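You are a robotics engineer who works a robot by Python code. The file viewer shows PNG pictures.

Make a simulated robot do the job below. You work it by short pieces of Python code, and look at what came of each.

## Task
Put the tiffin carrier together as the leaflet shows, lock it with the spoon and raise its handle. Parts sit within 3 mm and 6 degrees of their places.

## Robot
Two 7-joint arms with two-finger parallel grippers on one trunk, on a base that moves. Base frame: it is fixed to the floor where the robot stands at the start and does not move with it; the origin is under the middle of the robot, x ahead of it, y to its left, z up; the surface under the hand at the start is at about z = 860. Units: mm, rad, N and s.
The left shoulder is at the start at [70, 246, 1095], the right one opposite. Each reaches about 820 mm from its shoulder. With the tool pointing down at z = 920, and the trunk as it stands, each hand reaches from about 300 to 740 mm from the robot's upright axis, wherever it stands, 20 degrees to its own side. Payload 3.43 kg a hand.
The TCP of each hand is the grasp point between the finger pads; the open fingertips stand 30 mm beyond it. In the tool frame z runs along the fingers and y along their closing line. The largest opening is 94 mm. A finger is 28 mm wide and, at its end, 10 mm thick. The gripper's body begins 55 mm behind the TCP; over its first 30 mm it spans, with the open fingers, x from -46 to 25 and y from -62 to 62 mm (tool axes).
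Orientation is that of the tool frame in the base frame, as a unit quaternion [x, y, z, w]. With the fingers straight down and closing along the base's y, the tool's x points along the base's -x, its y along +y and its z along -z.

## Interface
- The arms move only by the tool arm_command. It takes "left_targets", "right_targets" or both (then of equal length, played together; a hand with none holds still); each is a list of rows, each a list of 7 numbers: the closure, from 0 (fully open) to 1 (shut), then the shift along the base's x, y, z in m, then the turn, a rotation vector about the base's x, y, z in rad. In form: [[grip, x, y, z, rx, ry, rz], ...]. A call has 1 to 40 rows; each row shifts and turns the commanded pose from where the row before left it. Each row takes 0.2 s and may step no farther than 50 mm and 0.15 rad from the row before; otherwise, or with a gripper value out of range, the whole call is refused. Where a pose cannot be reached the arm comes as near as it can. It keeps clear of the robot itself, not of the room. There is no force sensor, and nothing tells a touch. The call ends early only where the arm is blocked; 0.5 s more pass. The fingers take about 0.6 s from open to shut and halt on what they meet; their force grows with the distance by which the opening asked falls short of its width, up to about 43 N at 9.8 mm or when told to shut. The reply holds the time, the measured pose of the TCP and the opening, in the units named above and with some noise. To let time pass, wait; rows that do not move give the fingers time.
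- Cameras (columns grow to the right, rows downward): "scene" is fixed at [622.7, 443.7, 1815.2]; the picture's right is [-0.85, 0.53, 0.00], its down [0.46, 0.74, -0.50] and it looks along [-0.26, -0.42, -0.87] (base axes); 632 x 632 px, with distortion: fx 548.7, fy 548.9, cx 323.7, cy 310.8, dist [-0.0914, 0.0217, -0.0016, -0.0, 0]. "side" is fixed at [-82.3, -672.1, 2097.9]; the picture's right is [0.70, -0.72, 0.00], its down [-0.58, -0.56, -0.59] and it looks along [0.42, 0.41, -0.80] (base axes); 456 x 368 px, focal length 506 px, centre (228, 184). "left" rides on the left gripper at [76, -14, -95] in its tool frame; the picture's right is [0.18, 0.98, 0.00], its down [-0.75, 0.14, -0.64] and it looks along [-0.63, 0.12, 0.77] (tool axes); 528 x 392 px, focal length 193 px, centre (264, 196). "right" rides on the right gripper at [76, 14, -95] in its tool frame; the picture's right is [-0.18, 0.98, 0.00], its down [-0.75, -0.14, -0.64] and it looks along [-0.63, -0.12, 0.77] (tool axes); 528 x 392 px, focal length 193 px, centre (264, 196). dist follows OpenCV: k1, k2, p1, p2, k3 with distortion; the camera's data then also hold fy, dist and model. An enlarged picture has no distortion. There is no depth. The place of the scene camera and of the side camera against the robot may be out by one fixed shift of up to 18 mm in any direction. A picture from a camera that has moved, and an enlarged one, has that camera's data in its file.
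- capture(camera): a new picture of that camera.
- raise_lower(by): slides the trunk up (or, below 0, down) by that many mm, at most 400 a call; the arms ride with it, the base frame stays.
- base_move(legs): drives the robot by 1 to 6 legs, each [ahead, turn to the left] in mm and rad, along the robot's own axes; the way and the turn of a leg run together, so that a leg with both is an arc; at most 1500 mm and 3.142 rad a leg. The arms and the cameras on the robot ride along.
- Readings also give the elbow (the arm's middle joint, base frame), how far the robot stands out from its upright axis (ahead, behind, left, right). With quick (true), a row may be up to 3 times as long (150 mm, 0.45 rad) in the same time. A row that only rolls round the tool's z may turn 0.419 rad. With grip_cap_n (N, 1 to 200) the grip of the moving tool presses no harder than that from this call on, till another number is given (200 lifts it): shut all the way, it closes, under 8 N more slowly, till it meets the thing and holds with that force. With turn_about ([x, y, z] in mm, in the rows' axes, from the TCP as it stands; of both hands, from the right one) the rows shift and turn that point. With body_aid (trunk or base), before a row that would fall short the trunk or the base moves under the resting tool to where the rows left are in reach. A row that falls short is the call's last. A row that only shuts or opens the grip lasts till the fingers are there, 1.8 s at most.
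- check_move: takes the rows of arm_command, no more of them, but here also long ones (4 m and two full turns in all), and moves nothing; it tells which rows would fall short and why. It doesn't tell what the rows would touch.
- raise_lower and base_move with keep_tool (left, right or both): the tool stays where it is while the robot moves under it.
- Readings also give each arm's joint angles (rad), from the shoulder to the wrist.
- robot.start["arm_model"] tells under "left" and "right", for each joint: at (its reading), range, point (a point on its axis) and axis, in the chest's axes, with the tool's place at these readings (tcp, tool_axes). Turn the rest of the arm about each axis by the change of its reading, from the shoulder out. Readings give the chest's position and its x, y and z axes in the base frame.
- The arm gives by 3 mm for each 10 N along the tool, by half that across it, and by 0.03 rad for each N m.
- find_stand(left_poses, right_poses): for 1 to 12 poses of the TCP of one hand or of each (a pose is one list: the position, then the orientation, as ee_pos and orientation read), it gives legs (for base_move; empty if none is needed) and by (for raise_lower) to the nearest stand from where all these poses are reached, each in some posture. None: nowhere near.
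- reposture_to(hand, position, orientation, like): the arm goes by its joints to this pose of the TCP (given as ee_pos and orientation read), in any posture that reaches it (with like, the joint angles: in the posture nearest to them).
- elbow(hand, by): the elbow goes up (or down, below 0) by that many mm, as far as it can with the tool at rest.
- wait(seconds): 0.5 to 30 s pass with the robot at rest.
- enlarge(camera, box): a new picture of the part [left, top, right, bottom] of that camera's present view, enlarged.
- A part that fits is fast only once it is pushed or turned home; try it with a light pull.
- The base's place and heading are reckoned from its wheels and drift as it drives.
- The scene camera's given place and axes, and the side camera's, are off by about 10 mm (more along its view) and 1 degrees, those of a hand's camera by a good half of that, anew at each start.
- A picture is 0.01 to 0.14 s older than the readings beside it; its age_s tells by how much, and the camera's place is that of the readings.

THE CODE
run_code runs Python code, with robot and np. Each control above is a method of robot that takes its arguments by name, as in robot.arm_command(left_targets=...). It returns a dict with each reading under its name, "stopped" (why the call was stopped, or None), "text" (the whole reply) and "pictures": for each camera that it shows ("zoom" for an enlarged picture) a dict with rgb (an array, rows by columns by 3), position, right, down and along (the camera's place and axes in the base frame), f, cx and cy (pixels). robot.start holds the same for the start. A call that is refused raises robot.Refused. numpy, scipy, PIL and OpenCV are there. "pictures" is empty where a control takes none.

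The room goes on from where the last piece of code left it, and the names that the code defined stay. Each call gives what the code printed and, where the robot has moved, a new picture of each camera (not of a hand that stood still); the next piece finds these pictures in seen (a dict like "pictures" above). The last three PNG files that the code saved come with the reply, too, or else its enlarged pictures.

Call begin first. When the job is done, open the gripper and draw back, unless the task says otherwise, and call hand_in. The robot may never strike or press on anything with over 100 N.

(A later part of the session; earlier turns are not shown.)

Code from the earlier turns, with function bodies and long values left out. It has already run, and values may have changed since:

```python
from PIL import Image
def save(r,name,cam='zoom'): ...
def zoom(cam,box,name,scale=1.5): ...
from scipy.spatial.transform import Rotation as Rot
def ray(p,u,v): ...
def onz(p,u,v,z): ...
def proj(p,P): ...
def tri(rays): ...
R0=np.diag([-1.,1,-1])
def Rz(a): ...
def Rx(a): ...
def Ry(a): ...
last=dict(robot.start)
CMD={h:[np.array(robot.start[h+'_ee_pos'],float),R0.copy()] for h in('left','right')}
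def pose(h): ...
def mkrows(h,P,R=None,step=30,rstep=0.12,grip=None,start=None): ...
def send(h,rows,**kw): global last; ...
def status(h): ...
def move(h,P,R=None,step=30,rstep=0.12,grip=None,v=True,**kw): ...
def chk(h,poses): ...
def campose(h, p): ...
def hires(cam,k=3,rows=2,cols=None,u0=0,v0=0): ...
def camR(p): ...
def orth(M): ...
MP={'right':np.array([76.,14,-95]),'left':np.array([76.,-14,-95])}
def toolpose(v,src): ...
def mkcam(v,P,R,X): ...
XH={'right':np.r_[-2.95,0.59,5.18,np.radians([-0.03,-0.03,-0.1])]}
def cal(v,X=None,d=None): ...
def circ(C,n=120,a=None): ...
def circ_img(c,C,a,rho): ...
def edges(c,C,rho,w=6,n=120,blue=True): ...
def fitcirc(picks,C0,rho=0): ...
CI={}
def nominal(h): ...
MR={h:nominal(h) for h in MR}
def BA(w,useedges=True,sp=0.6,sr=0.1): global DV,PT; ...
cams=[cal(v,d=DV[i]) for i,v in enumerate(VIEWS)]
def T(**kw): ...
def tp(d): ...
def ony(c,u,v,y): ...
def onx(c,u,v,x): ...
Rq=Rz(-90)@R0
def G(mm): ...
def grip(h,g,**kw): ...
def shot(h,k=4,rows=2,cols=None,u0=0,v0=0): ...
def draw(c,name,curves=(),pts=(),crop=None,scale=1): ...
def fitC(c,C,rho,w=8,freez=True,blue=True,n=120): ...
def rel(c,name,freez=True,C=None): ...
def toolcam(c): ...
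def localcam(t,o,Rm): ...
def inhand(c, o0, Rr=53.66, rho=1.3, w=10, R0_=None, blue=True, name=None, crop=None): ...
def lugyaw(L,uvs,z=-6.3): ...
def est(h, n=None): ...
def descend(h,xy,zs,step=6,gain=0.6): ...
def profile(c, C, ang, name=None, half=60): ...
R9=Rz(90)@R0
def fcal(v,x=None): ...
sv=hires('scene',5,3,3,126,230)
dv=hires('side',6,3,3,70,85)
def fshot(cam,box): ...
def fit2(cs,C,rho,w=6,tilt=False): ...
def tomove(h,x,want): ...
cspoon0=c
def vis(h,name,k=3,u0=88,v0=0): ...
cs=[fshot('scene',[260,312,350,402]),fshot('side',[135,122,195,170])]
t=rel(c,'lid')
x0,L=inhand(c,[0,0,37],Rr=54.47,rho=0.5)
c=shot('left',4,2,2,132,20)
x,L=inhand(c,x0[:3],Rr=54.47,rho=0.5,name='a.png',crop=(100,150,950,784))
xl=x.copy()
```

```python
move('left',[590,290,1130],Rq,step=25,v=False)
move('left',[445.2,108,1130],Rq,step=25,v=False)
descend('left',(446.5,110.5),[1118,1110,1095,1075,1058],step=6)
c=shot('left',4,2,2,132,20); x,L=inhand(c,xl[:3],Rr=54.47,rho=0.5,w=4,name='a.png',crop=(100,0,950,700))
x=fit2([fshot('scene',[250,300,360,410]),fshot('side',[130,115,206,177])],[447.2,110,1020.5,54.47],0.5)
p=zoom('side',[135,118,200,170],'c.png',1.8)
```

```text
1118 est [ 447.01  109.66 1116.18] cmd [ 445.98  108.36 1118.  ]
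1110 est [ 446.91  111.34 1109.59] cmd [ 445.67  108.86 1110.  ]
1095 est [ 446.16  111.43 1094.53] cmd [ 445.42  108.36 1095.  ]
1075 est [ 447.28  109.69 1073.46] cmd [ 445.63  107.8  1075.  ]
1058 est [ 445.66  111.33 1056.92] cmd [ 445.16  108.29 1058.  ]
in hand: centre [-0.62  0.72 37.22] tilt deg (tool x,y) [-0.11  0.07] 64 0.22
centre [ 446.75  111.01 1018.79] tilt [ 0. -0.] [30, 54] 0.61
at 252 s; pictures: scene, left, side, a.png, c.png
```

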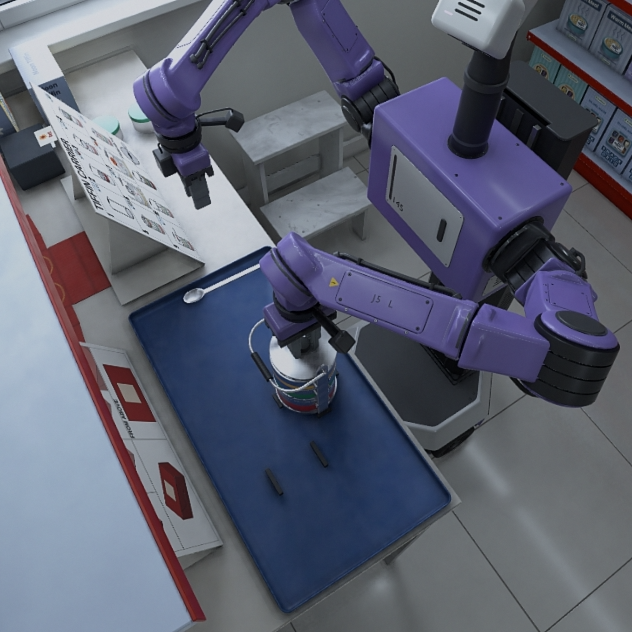

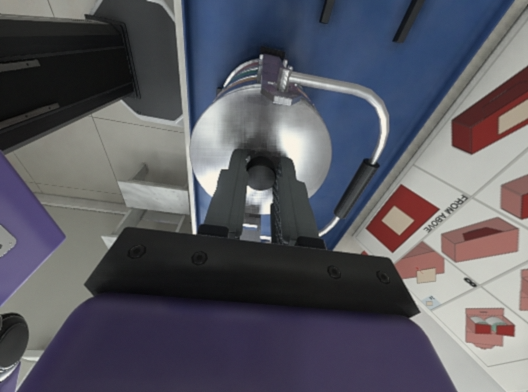

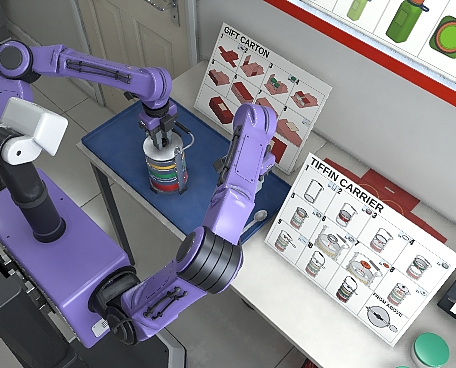

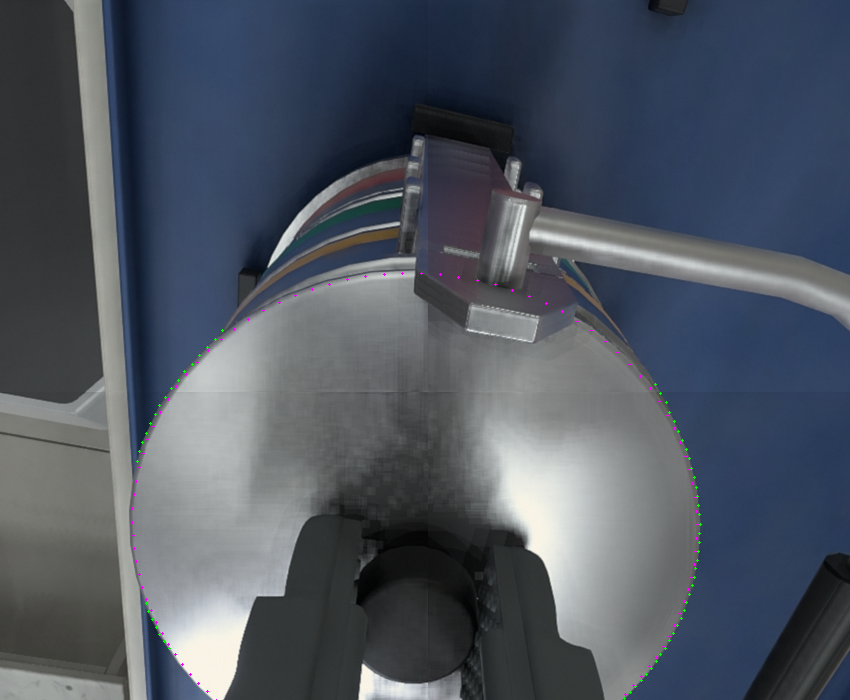

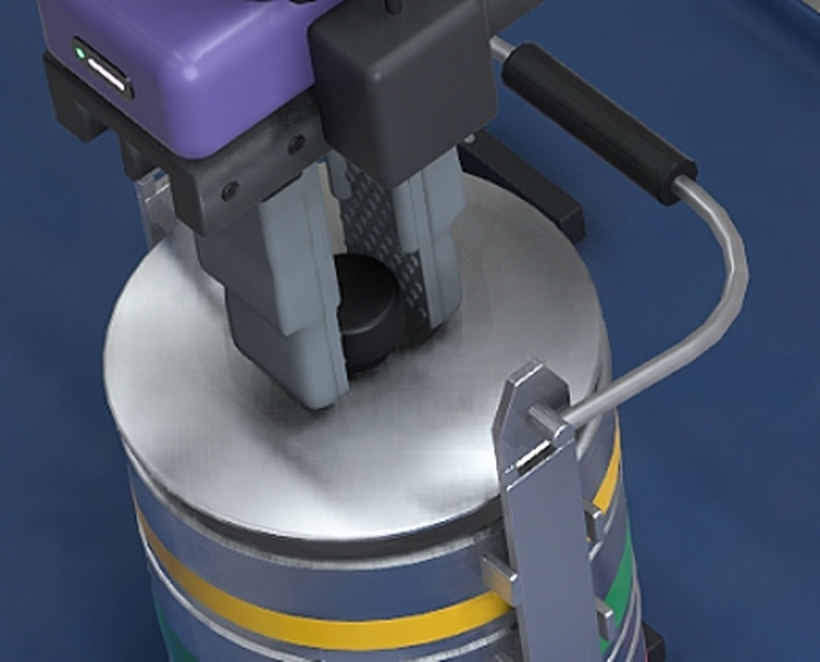

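```python
descend('left',(446.6,110.7),[1053,1050.5,1048.5,1046.5],step=3,gain=0.4)
p=zoom('side',[135,118,200,170],'c.png',1.8)
p=zoom('scene',[255,310,355,410],'b.png',1.2)
```

```text
1053 est [ 445.72  111.1  1051.35] cmd [ 445.53  108.04 1053.  ]
1050.5 est [ 447.07  111.6  1049.59] cmd [ 445.88  107.88 1050.5 ]
1048.5 est [ 446.41  110.07 1048.16] cmd [ 445.69  107.52 1048.5 ]
1046.5 est [ 446.41  110.11 1048.12] cmd [ 445.77  107.77 1046.5 ]
at 255 s; pictures: scene, left, side, c.png, b.png
```

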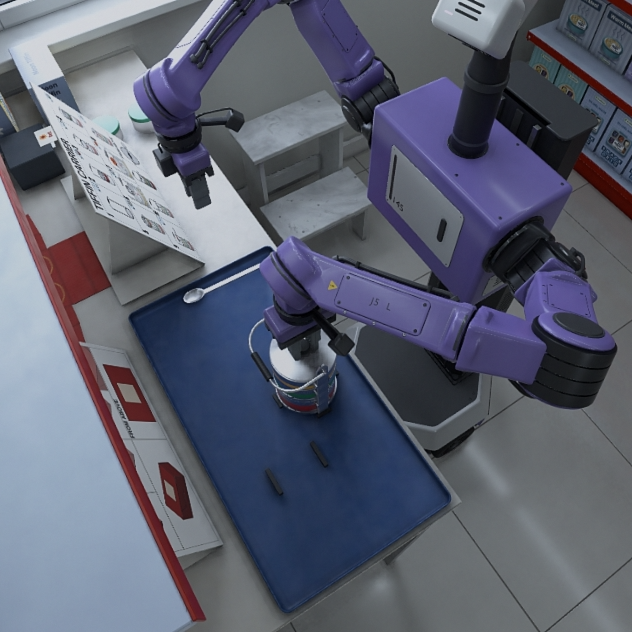

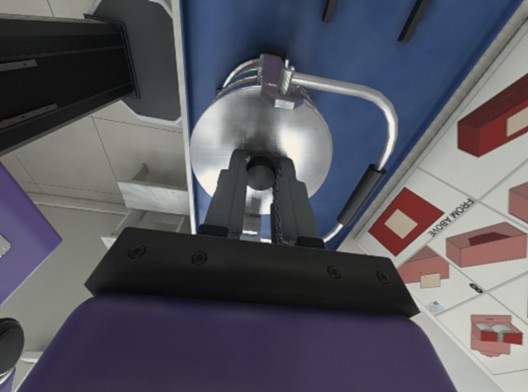

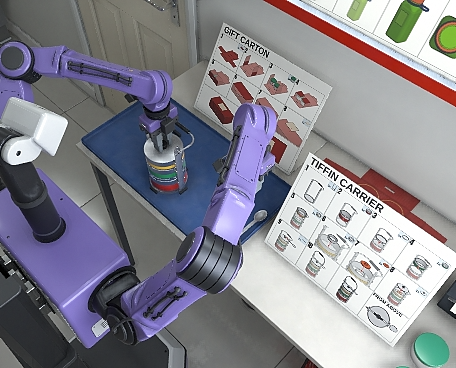

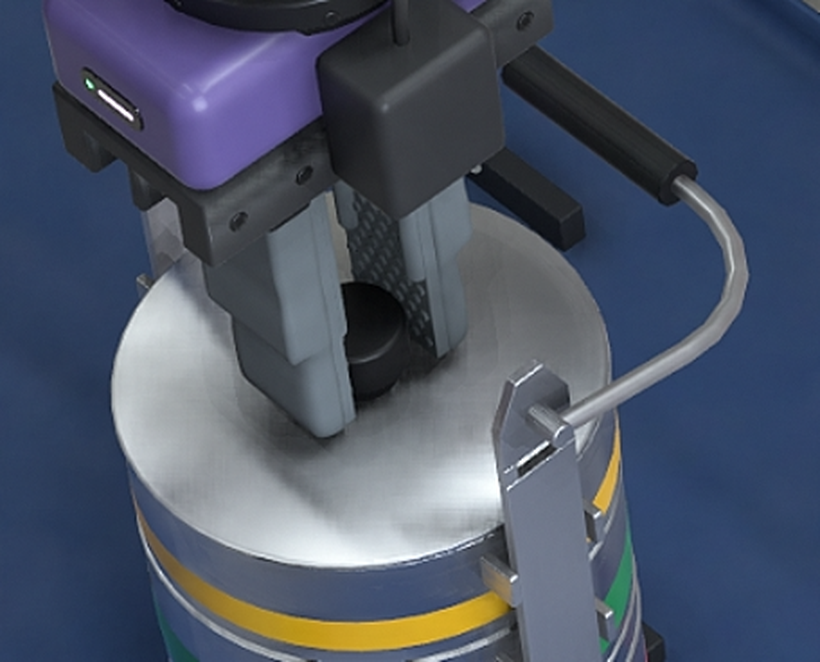

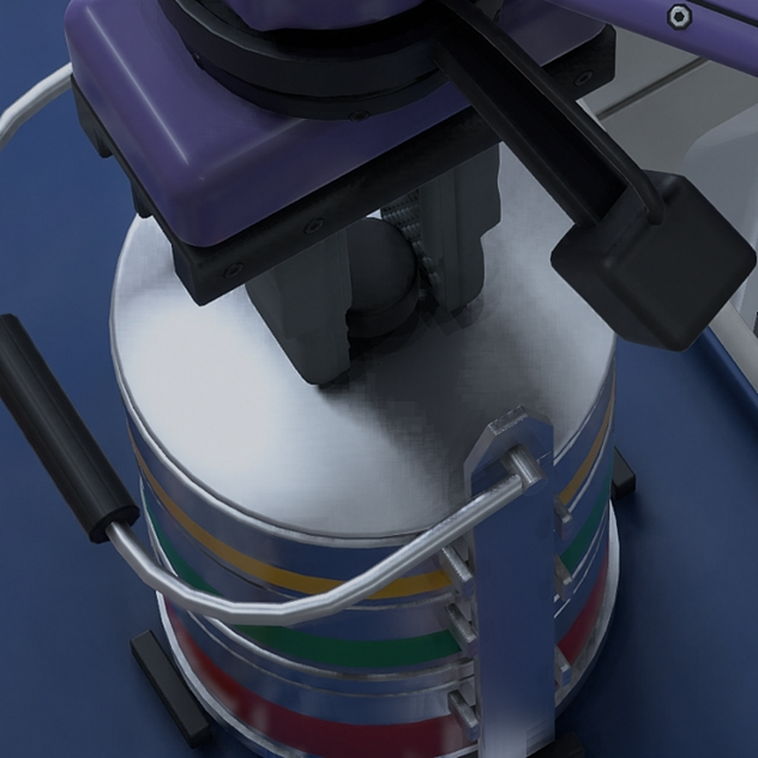

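```python
move('left',[*CMD['left'][0][:2],1048.5],v=False)
grip('left',G(36))
move('left',[*CMD['left'][0][:2],1070],step=6,v=False)
move('left',[*CMD['left'][0][:2],1125],step=20,v=False)
move('left',[450,330,1125],Rq,v=False,grip=0)
xlid=fit2([fshot('scene',[250,300,360,410]),fshot('side',[130,115,206,177])],[447.2,110,1010.5,54.47],0.5,tilt=True)
# right hand: views of the spoon
move('right',[470,-160,1100],R9,v=False,grip=0)
move('right',[460,-110,990],R9)
s1=shot('right',4,1,4,0,20); draw(s1,'a.png',crop=(300,0,1800,392))
move('right',[440,-177,1000],R9,v=False)
move('right',[450,-177,990],Rz(180)@R0)
s2=shot('right',4,2,2,132,0); draw(s2,'b.png')
```

```text
opening 36.5
centre [ 447.16  110.86 1011.13] tilt [-1.81  1.77] [130, 89] 0.51
right pos [ 457.9 -106.7  992.1] err [-2.1  3.3  2.1] rot err deg [-0.08 -0.24 -0.24] open 93.7 q [ 2.31  0.55  0.99  1.87 -0.56 -1.55 -0.06]
right pos [ 448.8 -172.3  993.1] err [-1.2  4.7  3.1] rot err deg [-0.11  0.    0.  ] open 93.7 q [ 2.09  0.86  1.24  1.97 -0.65 -1.84 -1.51]
at 269 s; pictures: scene, right, left, side, a.png, b.png
```

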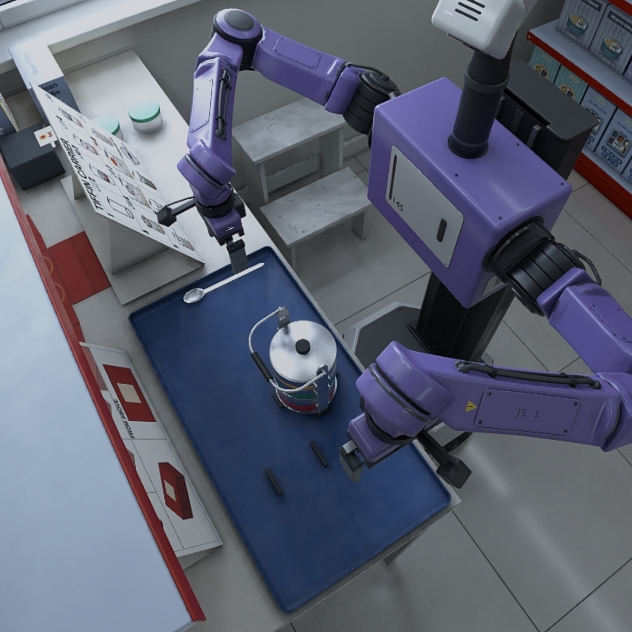

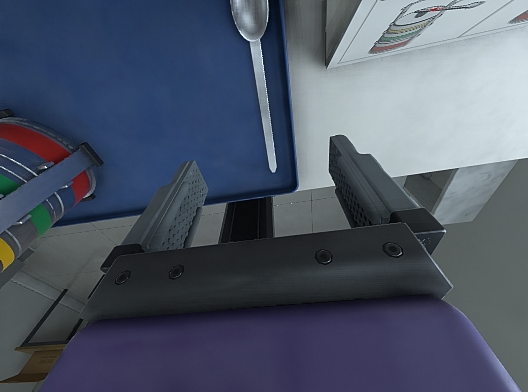

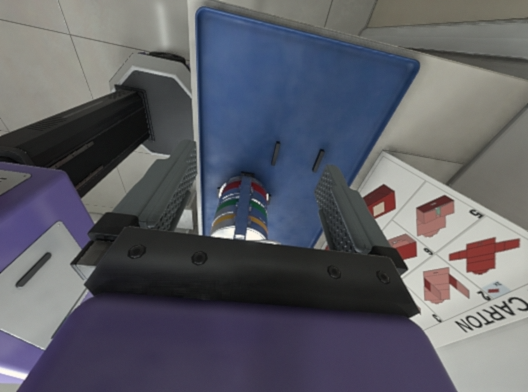

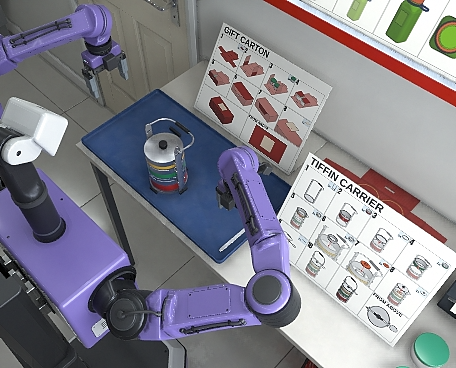

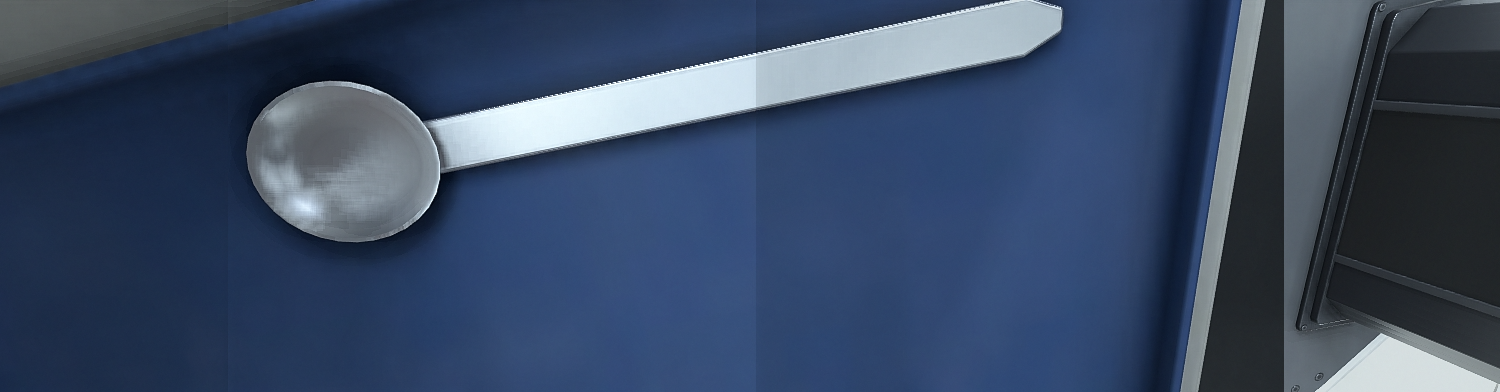

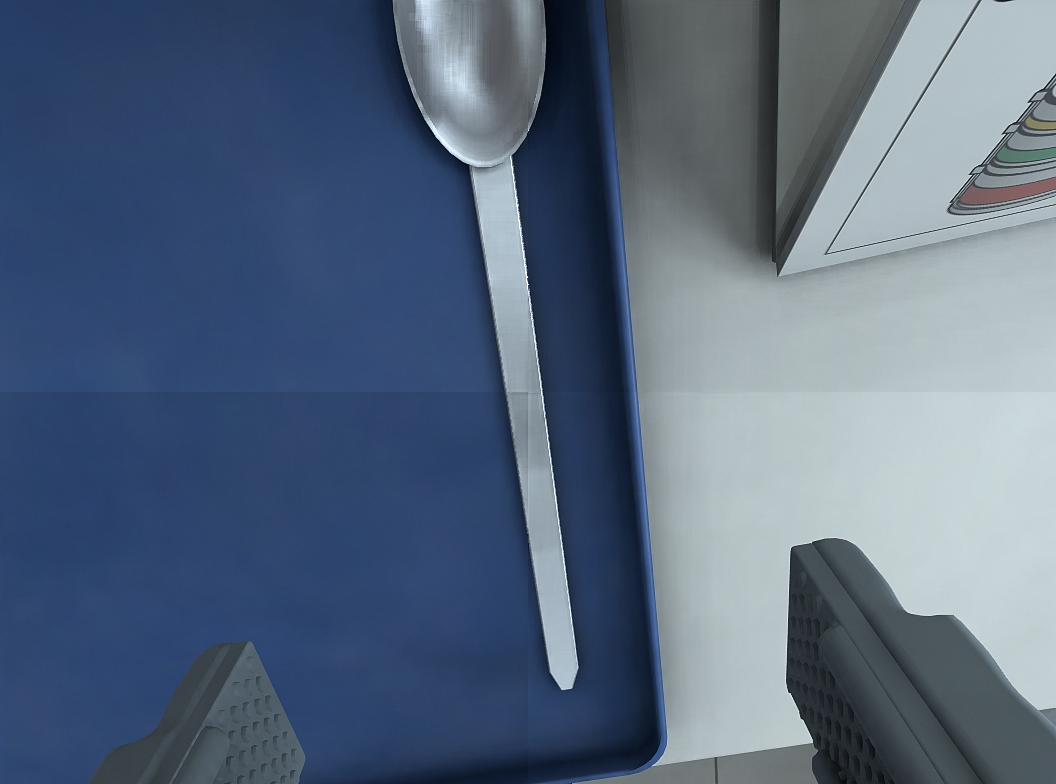

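```python
S5=fcal(sv); D5=fcal(dv)
def tq(*obs):
    X,e=tri([ray(c,*uv) for c,uv in obs]); return X.round(1),np.round(e,1)
print('tip',tq((s1,(1362,19)),(s2,(567,689)),(S5,(692,171)),(cams[1],(402,167))))
print('neck+y',tq((s1,(742,170)),(s2,(470,166)),(cspoon0,(997,291)),(S5,(398,317))))
print('neck-y',tq((s1,(727,121)),(s2,(512,156)),(cspoon0,(1046,286)),(S5,(392,301))))
print('sh+y',tq((s1,(1324,55)),(s2,(551,673))))
print('bowl near',tq((s1,(738,147)),(s2,(487,167)),(cspoon0,(1022,294)),(S5,(394,310))))
print('bowl far',tq((s1,(547,165)),(S5,(293,350)),(cams[2],(555,188)),(cams[6],(884,740))))
for z in (864,866,868): print(z,[onz(s2,*uv,z).round(1) for uv in((470,166),(512,156),(551,673),(578,668),(567,689))])
# left hand as an observer: camera looks along -y / slightly down
def lookpose(h,eye,target,uv=(264,90),up=(0,0,1)):
    # tool pose that shows target at pixel uv, the picture's down pointing up in the room
    dc=np.array([(uv[0]-264)/192.6,(uv[1]-196)/192.6,1]); dt=MR[h]@dc; dt/=np.linalg.norm(dt)
    dw=np.array(target,float)-eye; dw/=np.linalg.norm(dw)
    R=Rot.align_vectors([dw,np.array(up,float)],[dt,MR[h][:,1]],weights=[1e4,1])[0].as_matrix()
    return np.array(eye,float)-R@MP[h],R
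for eye in ([330,200,1090],[380,300,1080],[310,140,1090]):
    P,R=lookpose('left',np.array(eye,float),[447,110,1034],up=(0,0,-1)); print(P,R[:,2],R[:,0]); chk('left',[(P,R)])
    P,R=lookpose('left',np.array(eye,float),[447,110,1034],uv=(264,120),up=(0,0,1)); print(P,R[:,2],R[:,0]); chk('left',[(P,R)])
```

```text
tip (array([ 377.7, -175.7,  862.6]), array([0.7, 0.5, 0.4, 0.1]))
neck+y (array([ 518.9, -175. ,  864.1]), array([1.5, 0.7, 2.2, 1.4]))
neck-y (array([ 518.1, -184.3,  863.5]), array([1.6, 1. , 1.9, 2. ]))
sh+y (array([ 387.5, -171.7,  867.6]), array([0.1, 0.1]))
bowl near (array([ 518. , -179.2,  864.2]), array([1.5, 0.3, 1.5, 0.7]))
bowl far (array([ 562.9, -182.5,  863.9]), array([3.5, 2.1, 4. , 0.7]))
864 [array([ 518.6, -175.6,  864. ]), array([ 518.6, -185.1,  864. ]), array([ 385.3, -171.6,  864. ]), array([ 385.5, -180.7,  864. ]), array([ 378. , -175.8,  864. ])]
866 [array([ 518.6, -175.7,  866. ]), array([ 518.6, -185.2,  866. ]), array([ 386.5, -171.7,  866. ]), array([ 386.7, -180.7,  866. ]), array([ 379.3, -175.9,  866. ])]
868 [array([ 518.7, -175.8,  868. ]), array([ 518.6, -185.2,  868. ]), array([ 387.7, -171.9,  868. ]), array([ 388. , -180.8,  868. ]), array([ 380.6, -176.1,  868. ])]
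[394.08 150.89 997.92] [ 0.78 -0.6  -0.17] [ 0.02 -0.25  0.97]
left hand would fall short: row 1 (row 1: joint 4 at its end (1 is at the shoulder); short by 125.0 mm and 1.431 rad; the last pose is in reach with the trunk moved by 150.0 mm; with body_aid the robot looks for a place from which the rows are in reach)
[ 426.98  125.22 1089.83] [ 0.61 -0.47 -0.63] [-0.38  0.52 -0.76]
every row is in reach
[410.94 212.68 999.91] [ 0.33 -0.94 -0.03] [-0.16 -0.09  0.98]
left hand would fall short: row 1 (row 1: joint 4 at its end (1 is at the shoulder); short by 100.0 mm and 1.71 rad; another posture of the arm reaches the last pose; with body_aid the robot looks for a place from which the rows are in reach)
[ 420.22  185.54 1096.69] [ 0.28 -0.81 -0.52] [ 0.    0.54 -0.84]
every row is in reach
[387.33 123.21 996.53] [ 0.96 -0.21 -0.18] [ 0.14 -0.22  0.97]
left hand would fall short: row 1 (row 1: joint 4 at its end (1 is at the shoulder); short by 125.0 mm and 1.134 rad; the last pose is in reach with the trunk moved by 150.0 mm; with body_aid the robot looks for a place from which the rows are in reach)
[ 429.58  113.67 1087.71] [ 0.75 -0.16 -0.65] [-0.58  0.31 -0.75]
every row is in reach
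at 269 s; pictures: scene, side
```

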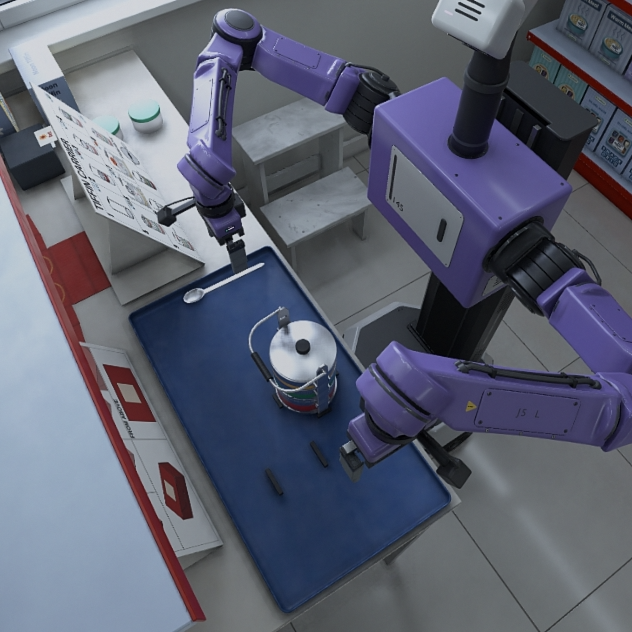

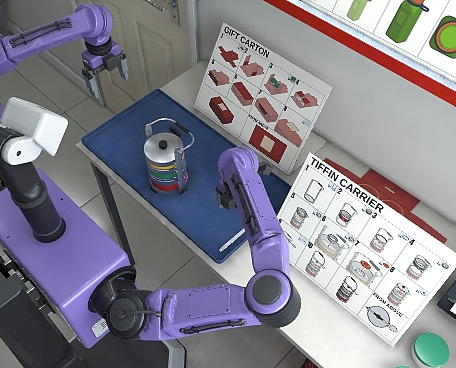

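```python
print('tray edge',onz(s2,600,160,864),onz(s2,612,160,868))
def obs_pose(eye,pitch=48,yaw=-90):
    R=Rz(yaw+90)@Rx(-pitch)@Rq; return np.array(eye,float)-R@(MP['left']+XH['left'][:3]),R
Pob,Rob=obs_pose([446,385,1033]); print(Pob,Pob+Rob[:,2]*30)
r=chk('left',[(Pob+[0,30,60],Rob),(Pob,Rob)])
if 'every row' in r['text']:
    move('left',Pob+[0,30,60],Rob); move('left',Pob,Rob,step=15); print(last['left_elbow'])
    c=shot('left',1,1,1); u=proj(c,[447,110,1034])[0]; print(u)
    c=shot('left',6,1,1,u[0]-44,u[1]-33); draw(c,'a.png',scale=2); print(c['position'])
    c2=shot('left',3,1,1,u[0]-88,u[1]-105); draw(c2,'b.png',scale=2)
```

```text
tray edge [ 514.3  -204.24  864.  ] [ 513.94 -206.53  868.  ]
[ 457.23  261.69 1027.89] [ 457.23  239.4  1007.82]
every row is in reach
left pos [ 457.9  293.5 1089.4] err [0.67 1.81 1.51] rot err deg [-0.27 -0.07 -0.15] open 94.2 q [ 2.34  1.36  1.04  1.74 -0.07 -1.74 -0.65]
left pos [ 457.1  264.  1027.9] err [-0.13  2.31  0.01] rot err deg [ 0.02  0.01 -0.18] open 94.2 q [ 2.25  1.37  0.99  1.85 -0.2  -1.52 -0.78]
[144.6, 526.3, 1134.3]
[240.88 201.98]
[ 446.77  387.65 1031.62]
at 273 s; pictures: scene, left, side, a.png, b.png
```

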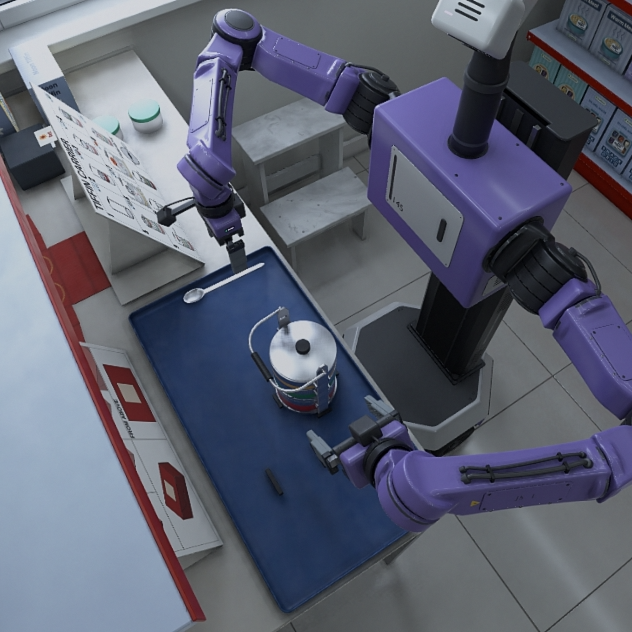

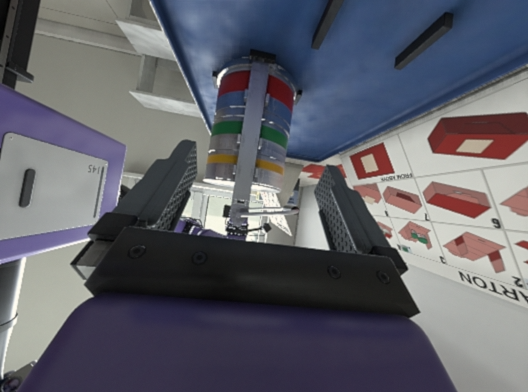

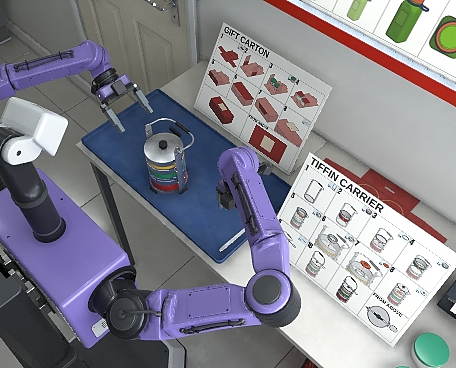

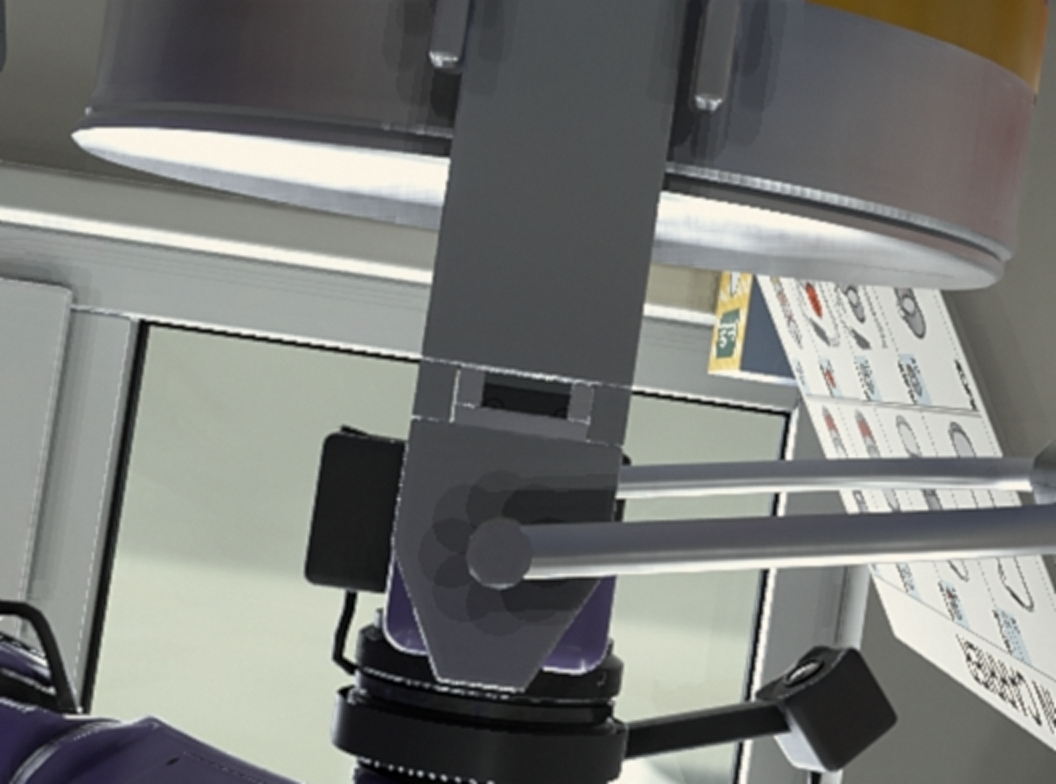

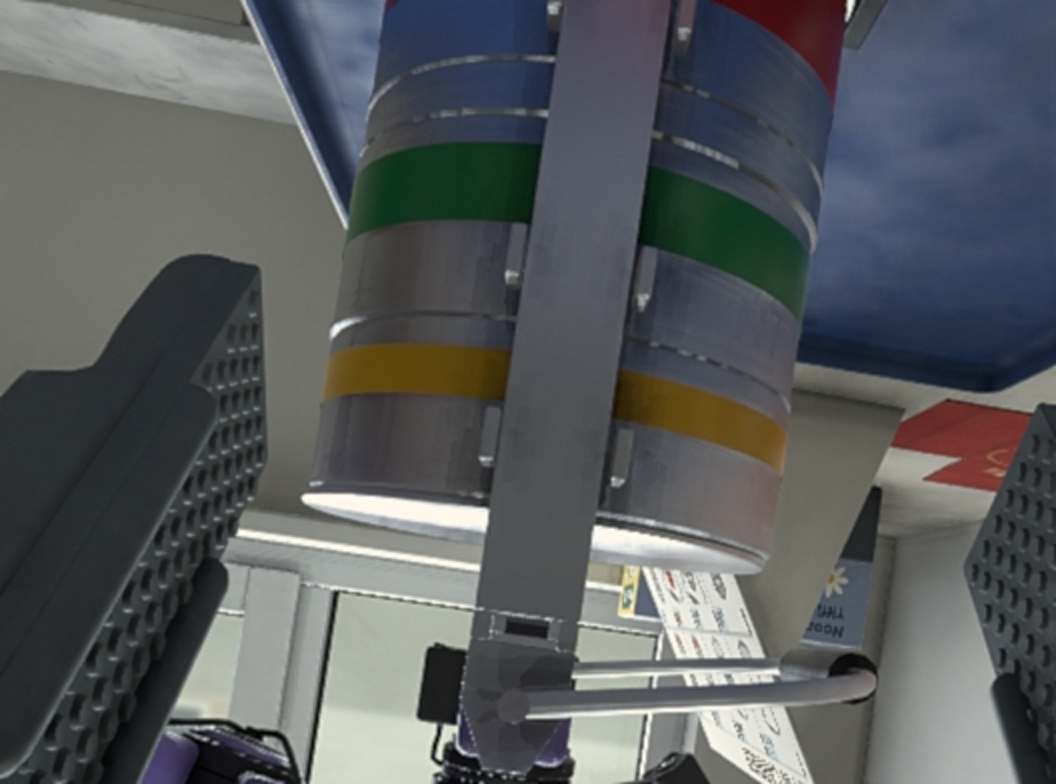

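```python
cob=c
print('U2 slot',[ony(c,u/2,v/2,171.7).round(1) for u,v in((458,368),(592,384),(586,440),(451,421))])
print('U1 slot',[ony(c,u/2,v/2,52).round(1) for u,v in((484,381),(572,391),(569,419),(481,409))])
print('U2 top',[ony(c,u/2,v/2,171.7).round(1) for u,v in((438,681),(524,689))],'pin',ony(c,499/2,552/2,180))
print('edges',[ony(c,u/2,v/2,171.7).round(1) for u,v in((413,417),(624,445))])
print('lid',[ony(c,u/2,v/2,110).round(1) for u,v in((72,136),(1005,268),(85,112),(1016,250))])
Rs=Rz(178.17)@R0
sdir=np.array([np.cos(np.radians(-1.83)),np.sin(np.radians(-1.83)),0])
Pg=np.array([518.6,-180.3,0])-sdir*17; print(Pg)
move('right',[Pg[0]+1,Pg[1]-3.5,960],Rs,grip=G(17))
move('right',[Pg[0]+1,Pg[1]-3.5,902],Rs,step=12); print(est('right'),last['right_elbow'])
s3=shot('right',4,2,2,132,20); draw(s3,'a.png',pts=[[518.6,-175.6,864],[518.6,-185.1,864]])
```

```text
U2 slot [array([ 440.3,  171.7, 1031.6]), array([ 452.8,  171.7, 1031.4]), array([ 452.9,  171.7, 1036.6]), array([ 440.4,  171.7, 1036.6])]
U1 slot [array([ 440.7,   52. , 1033. ]), array([ 453.4,   52. , 1032.6]), array([ 453.5,   52. , 1036.7]), array([ 440.8,   52. , 1037. ])]
U2 top [array([ 442.7,  171.7, 1060.4]), array([ 450.6,  171.7, 1060.1])] pin [ 446.5  180.  1047.3]
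edges [array([ 436.9,  171.7, 1036.7]), array([ 456.5,  171.7, 1036.6])]
lid [array([ 390.4,  110. , 1011.1]), array([ 502.3,  110. , 1010.2]), array([ 391.5,  110. , 1008.1]), array([ 503.3,  110. , 1007.8])]
[ 501.61 -179.76    0.  ]
right pos [ 500.8 -179.8  963.7] err [-1.81  3.46  3.7 ] rot err deg [0.12 0.11 0.11] open 16.8 q [ 1.97  0.79  1.25  1.78 -0.74 -1.79 -1.62]
right pos [ 501.1 -178.9  903.8] err [-1.51  4.36  1.8 ] rot err deg [0.23 0.11 0.11] open 16.8 q [ 1.87  0.79  1.21  1.8  -0.9  -1.65 -1.66]
[ 501.81 -180.01  904.19] [287.3, -433.2, 1152.4]
at 275 s; pictures: scene, right, side, a.png
```

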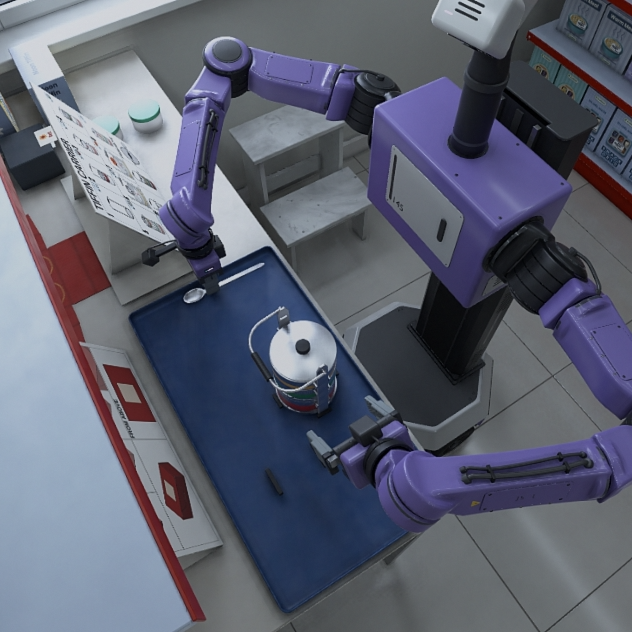

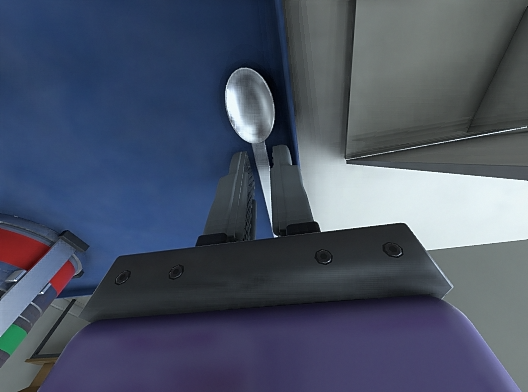

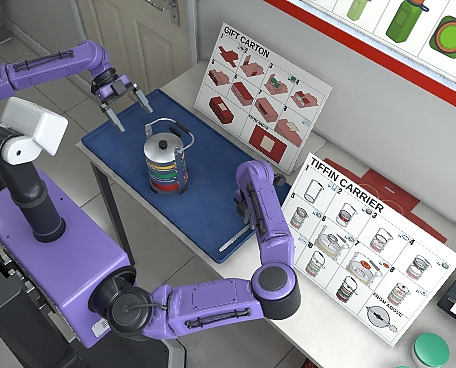

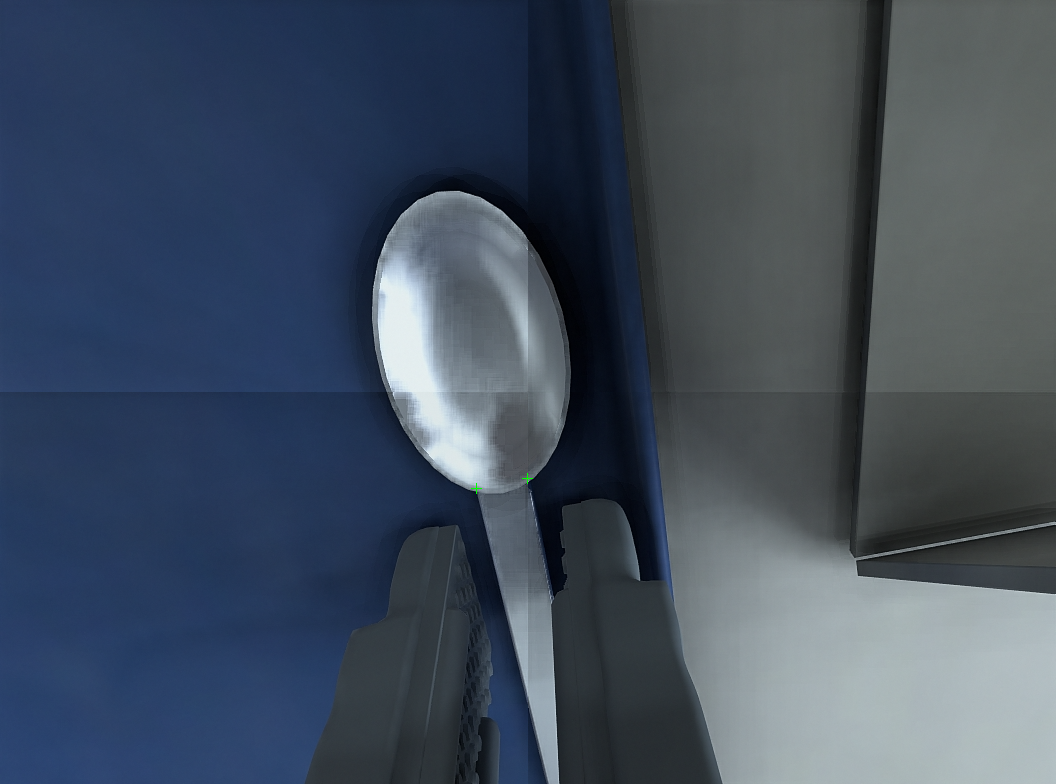

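```python
P=CMD['right'][0].copy(); P[0]-=0.5; P[1]+=0.2
prev=None
for z in (894,891.5,890,888.5,887,885.5):
    move('right',[P[0],P[1],z],step=4,v=False); e=est('right'); print(z,e,e[2]-z)
    if prev is not None and prev[2]-e[2]<0.35 and e[2]-z>3: break
    prev=e
s4=shot('right',4,2,2,132,20); draw(s4,'a.png',pts=[[518.6,-175.6,864],[518.6,-185.1,864]],crop=(250,150,800,784))
zoom('scene',[175,255,255,320],'b.png',1.3)
```

```text
894 [ 500.49 -179.39  895.66] 1.6642445180873437
891.5 [ 500.04 -178.93  894.29] 2.7915590851564502
890 [ 500.02 -178.8   894.25] 4.24983512037727
at 277 s; pictures: scene, right, side, a.png, b.png
```

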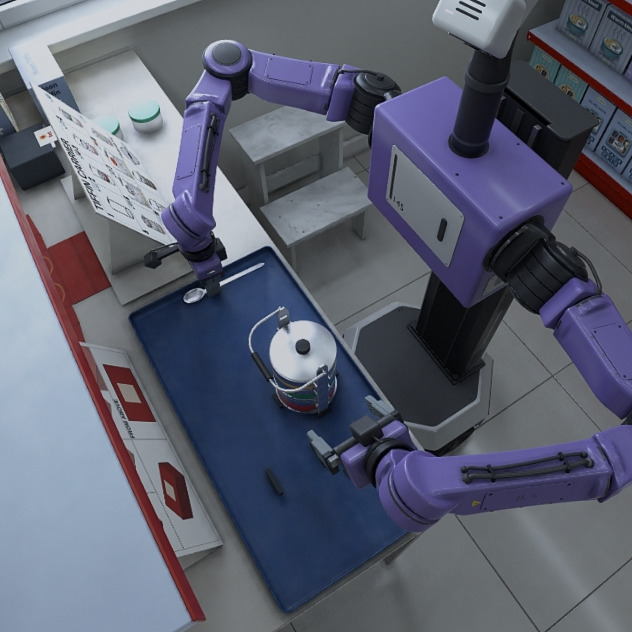

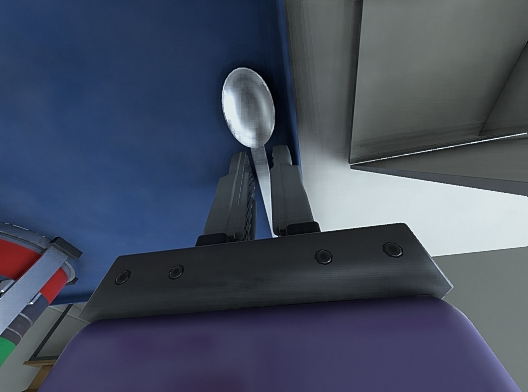

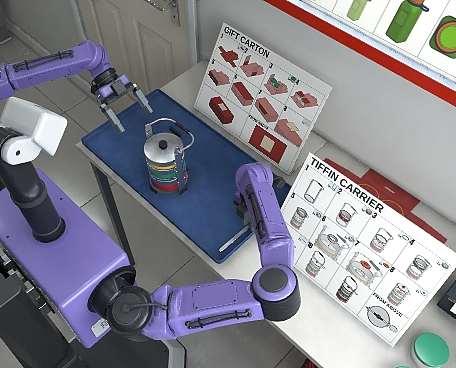

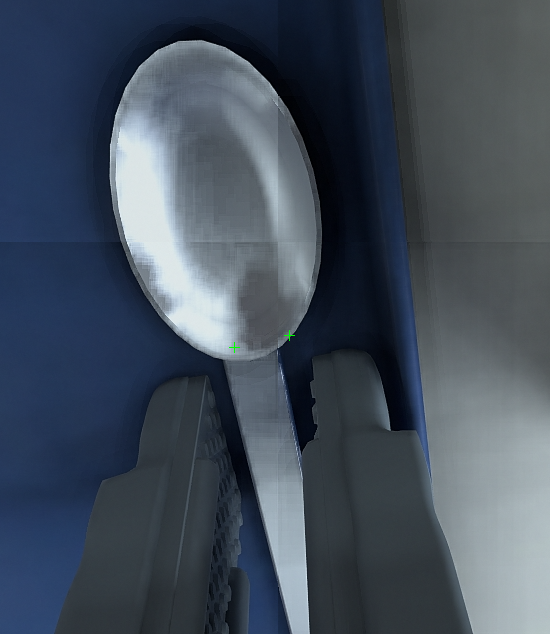

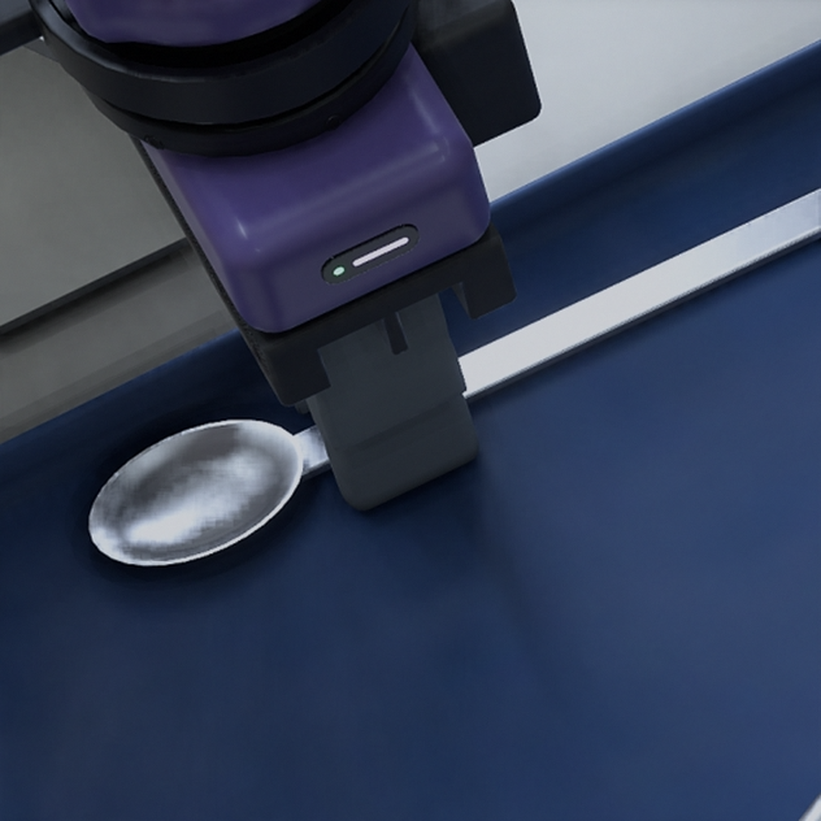

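```python
move('right',[P[0]+0.5,P[1]+0.3,891.8],v=False)
grip('right',1.0,grip_cap_n=200)
s5=shot('right',4,2,2,132,20); print(est('right'))
move('right',[P[0]+0.5,P[1]+0.3,907],step=4)
s6=shot('right',4,2,2,132,20)
Image.fromarray(np.hstack([s5['rgb'][150:,250:800],s6['rgb'][150:,250:800]])).save('a.png')
zoom('scene',[175,240,275,320],'b.png',1.3)
```

```text
opening 9.0
[ 499.49 -179.97  894.08]
right pos [ 501.  -178.3  908.5] err [-1.61  4.46  1.5 ] rot err deg [0.   0.   0.23] open 9.0 q [ 1.87  0.79  1.23  1.8  -0.89 -1.67 -1.65]
at 279 s; pictures: scene, right, side, a.png, b.png
```

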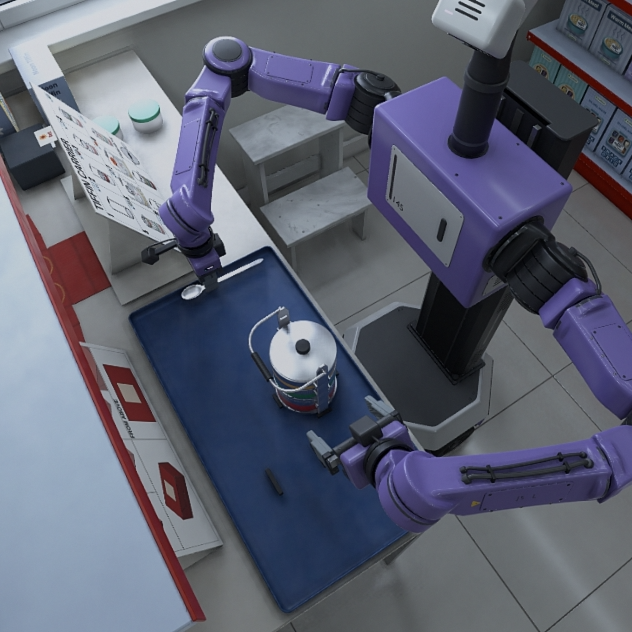

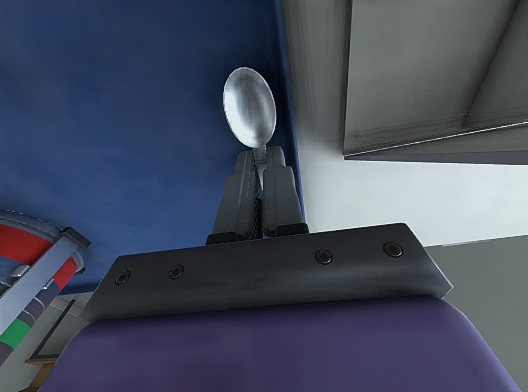

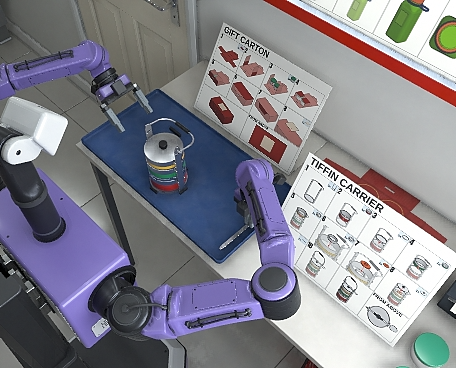

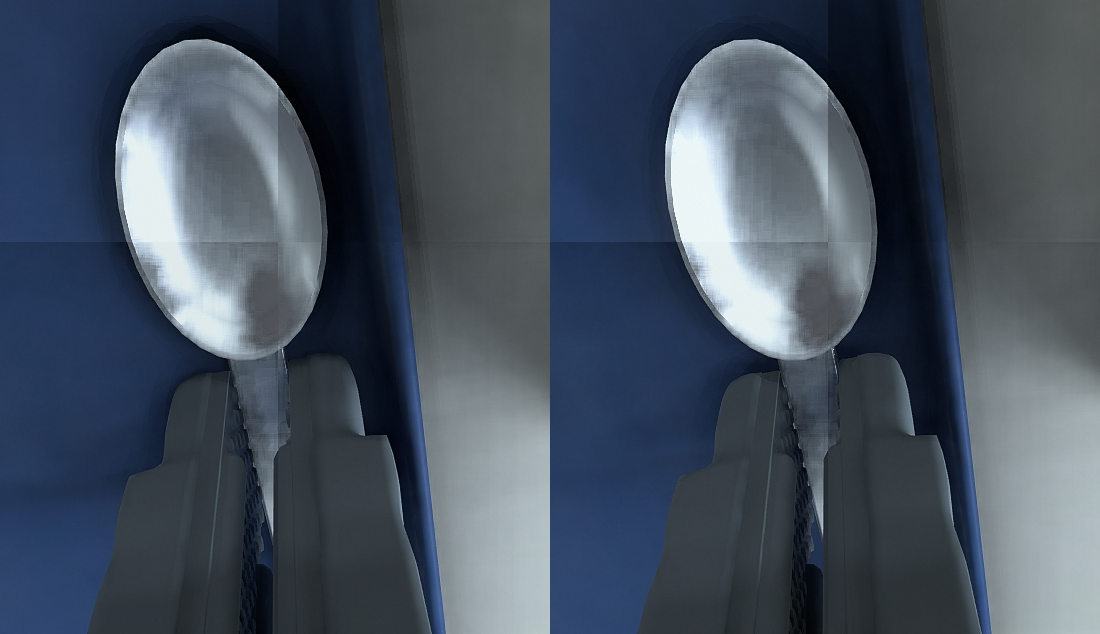

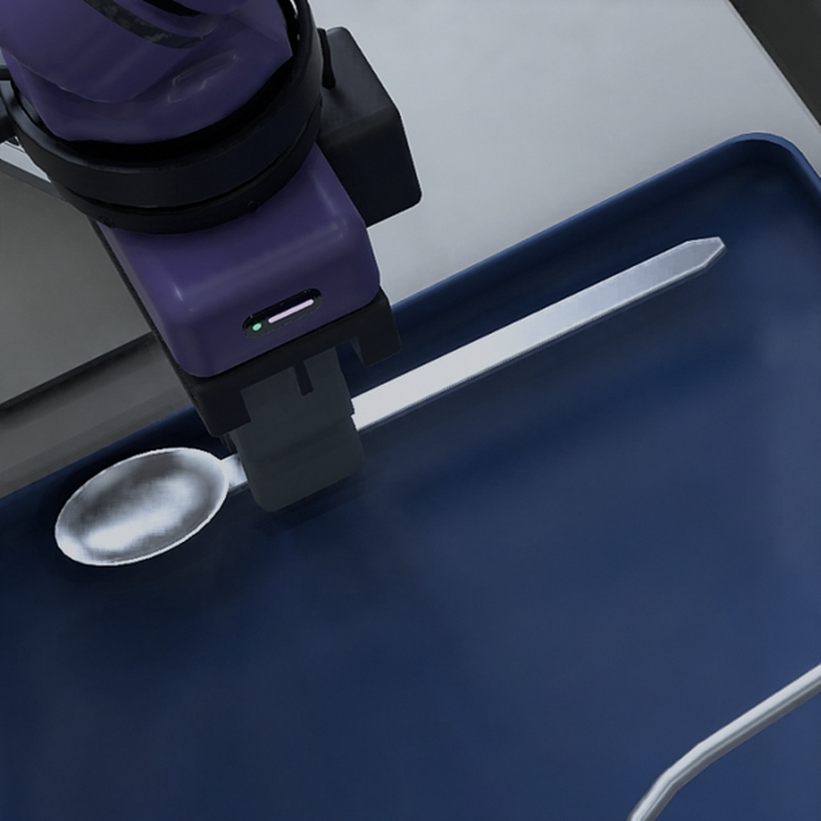

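```python
move('right',[490,-180,1064],Rs,step=20,v=False)
move('right',[448,-140,1064],R9,step=20,v=False)
move('right',[448,-124,1064],R9,step=8); print(est('right'),last['right_elbow'])
def lview(P,k=6):
    c=shot('left',1,1,1); u=proj(c,P)[0]; return shot('left',k,1,1,u[0]-264/k,u[1]-196/k)
cl=lview([447,50,1034]); draw(cl,'a.png',scale=2,crop=(130,110,400,290))
cs=fshot('scene',[225,250,305,330]); draw(cs,'b.png',scale=1.5)
cd=fshot('side',[165,130,235,186]); draw(cd,'c.png',scale=2)
```

```text
right pos [ 445.9 -120.7 1065.6] err [-2.1  3.3  1.6] rot err deg [-0.08 -0.08  0.16] open 9.0 q [ 2.53  0.55  0.94  1.83 -0.32 -1.67 -0.12]
[ 445.66 -120.42 1065.32] [233.8, -374.8, 1297.3]
at 285 s; pictures: scene, right, side, a.png, b.png, c.png
```

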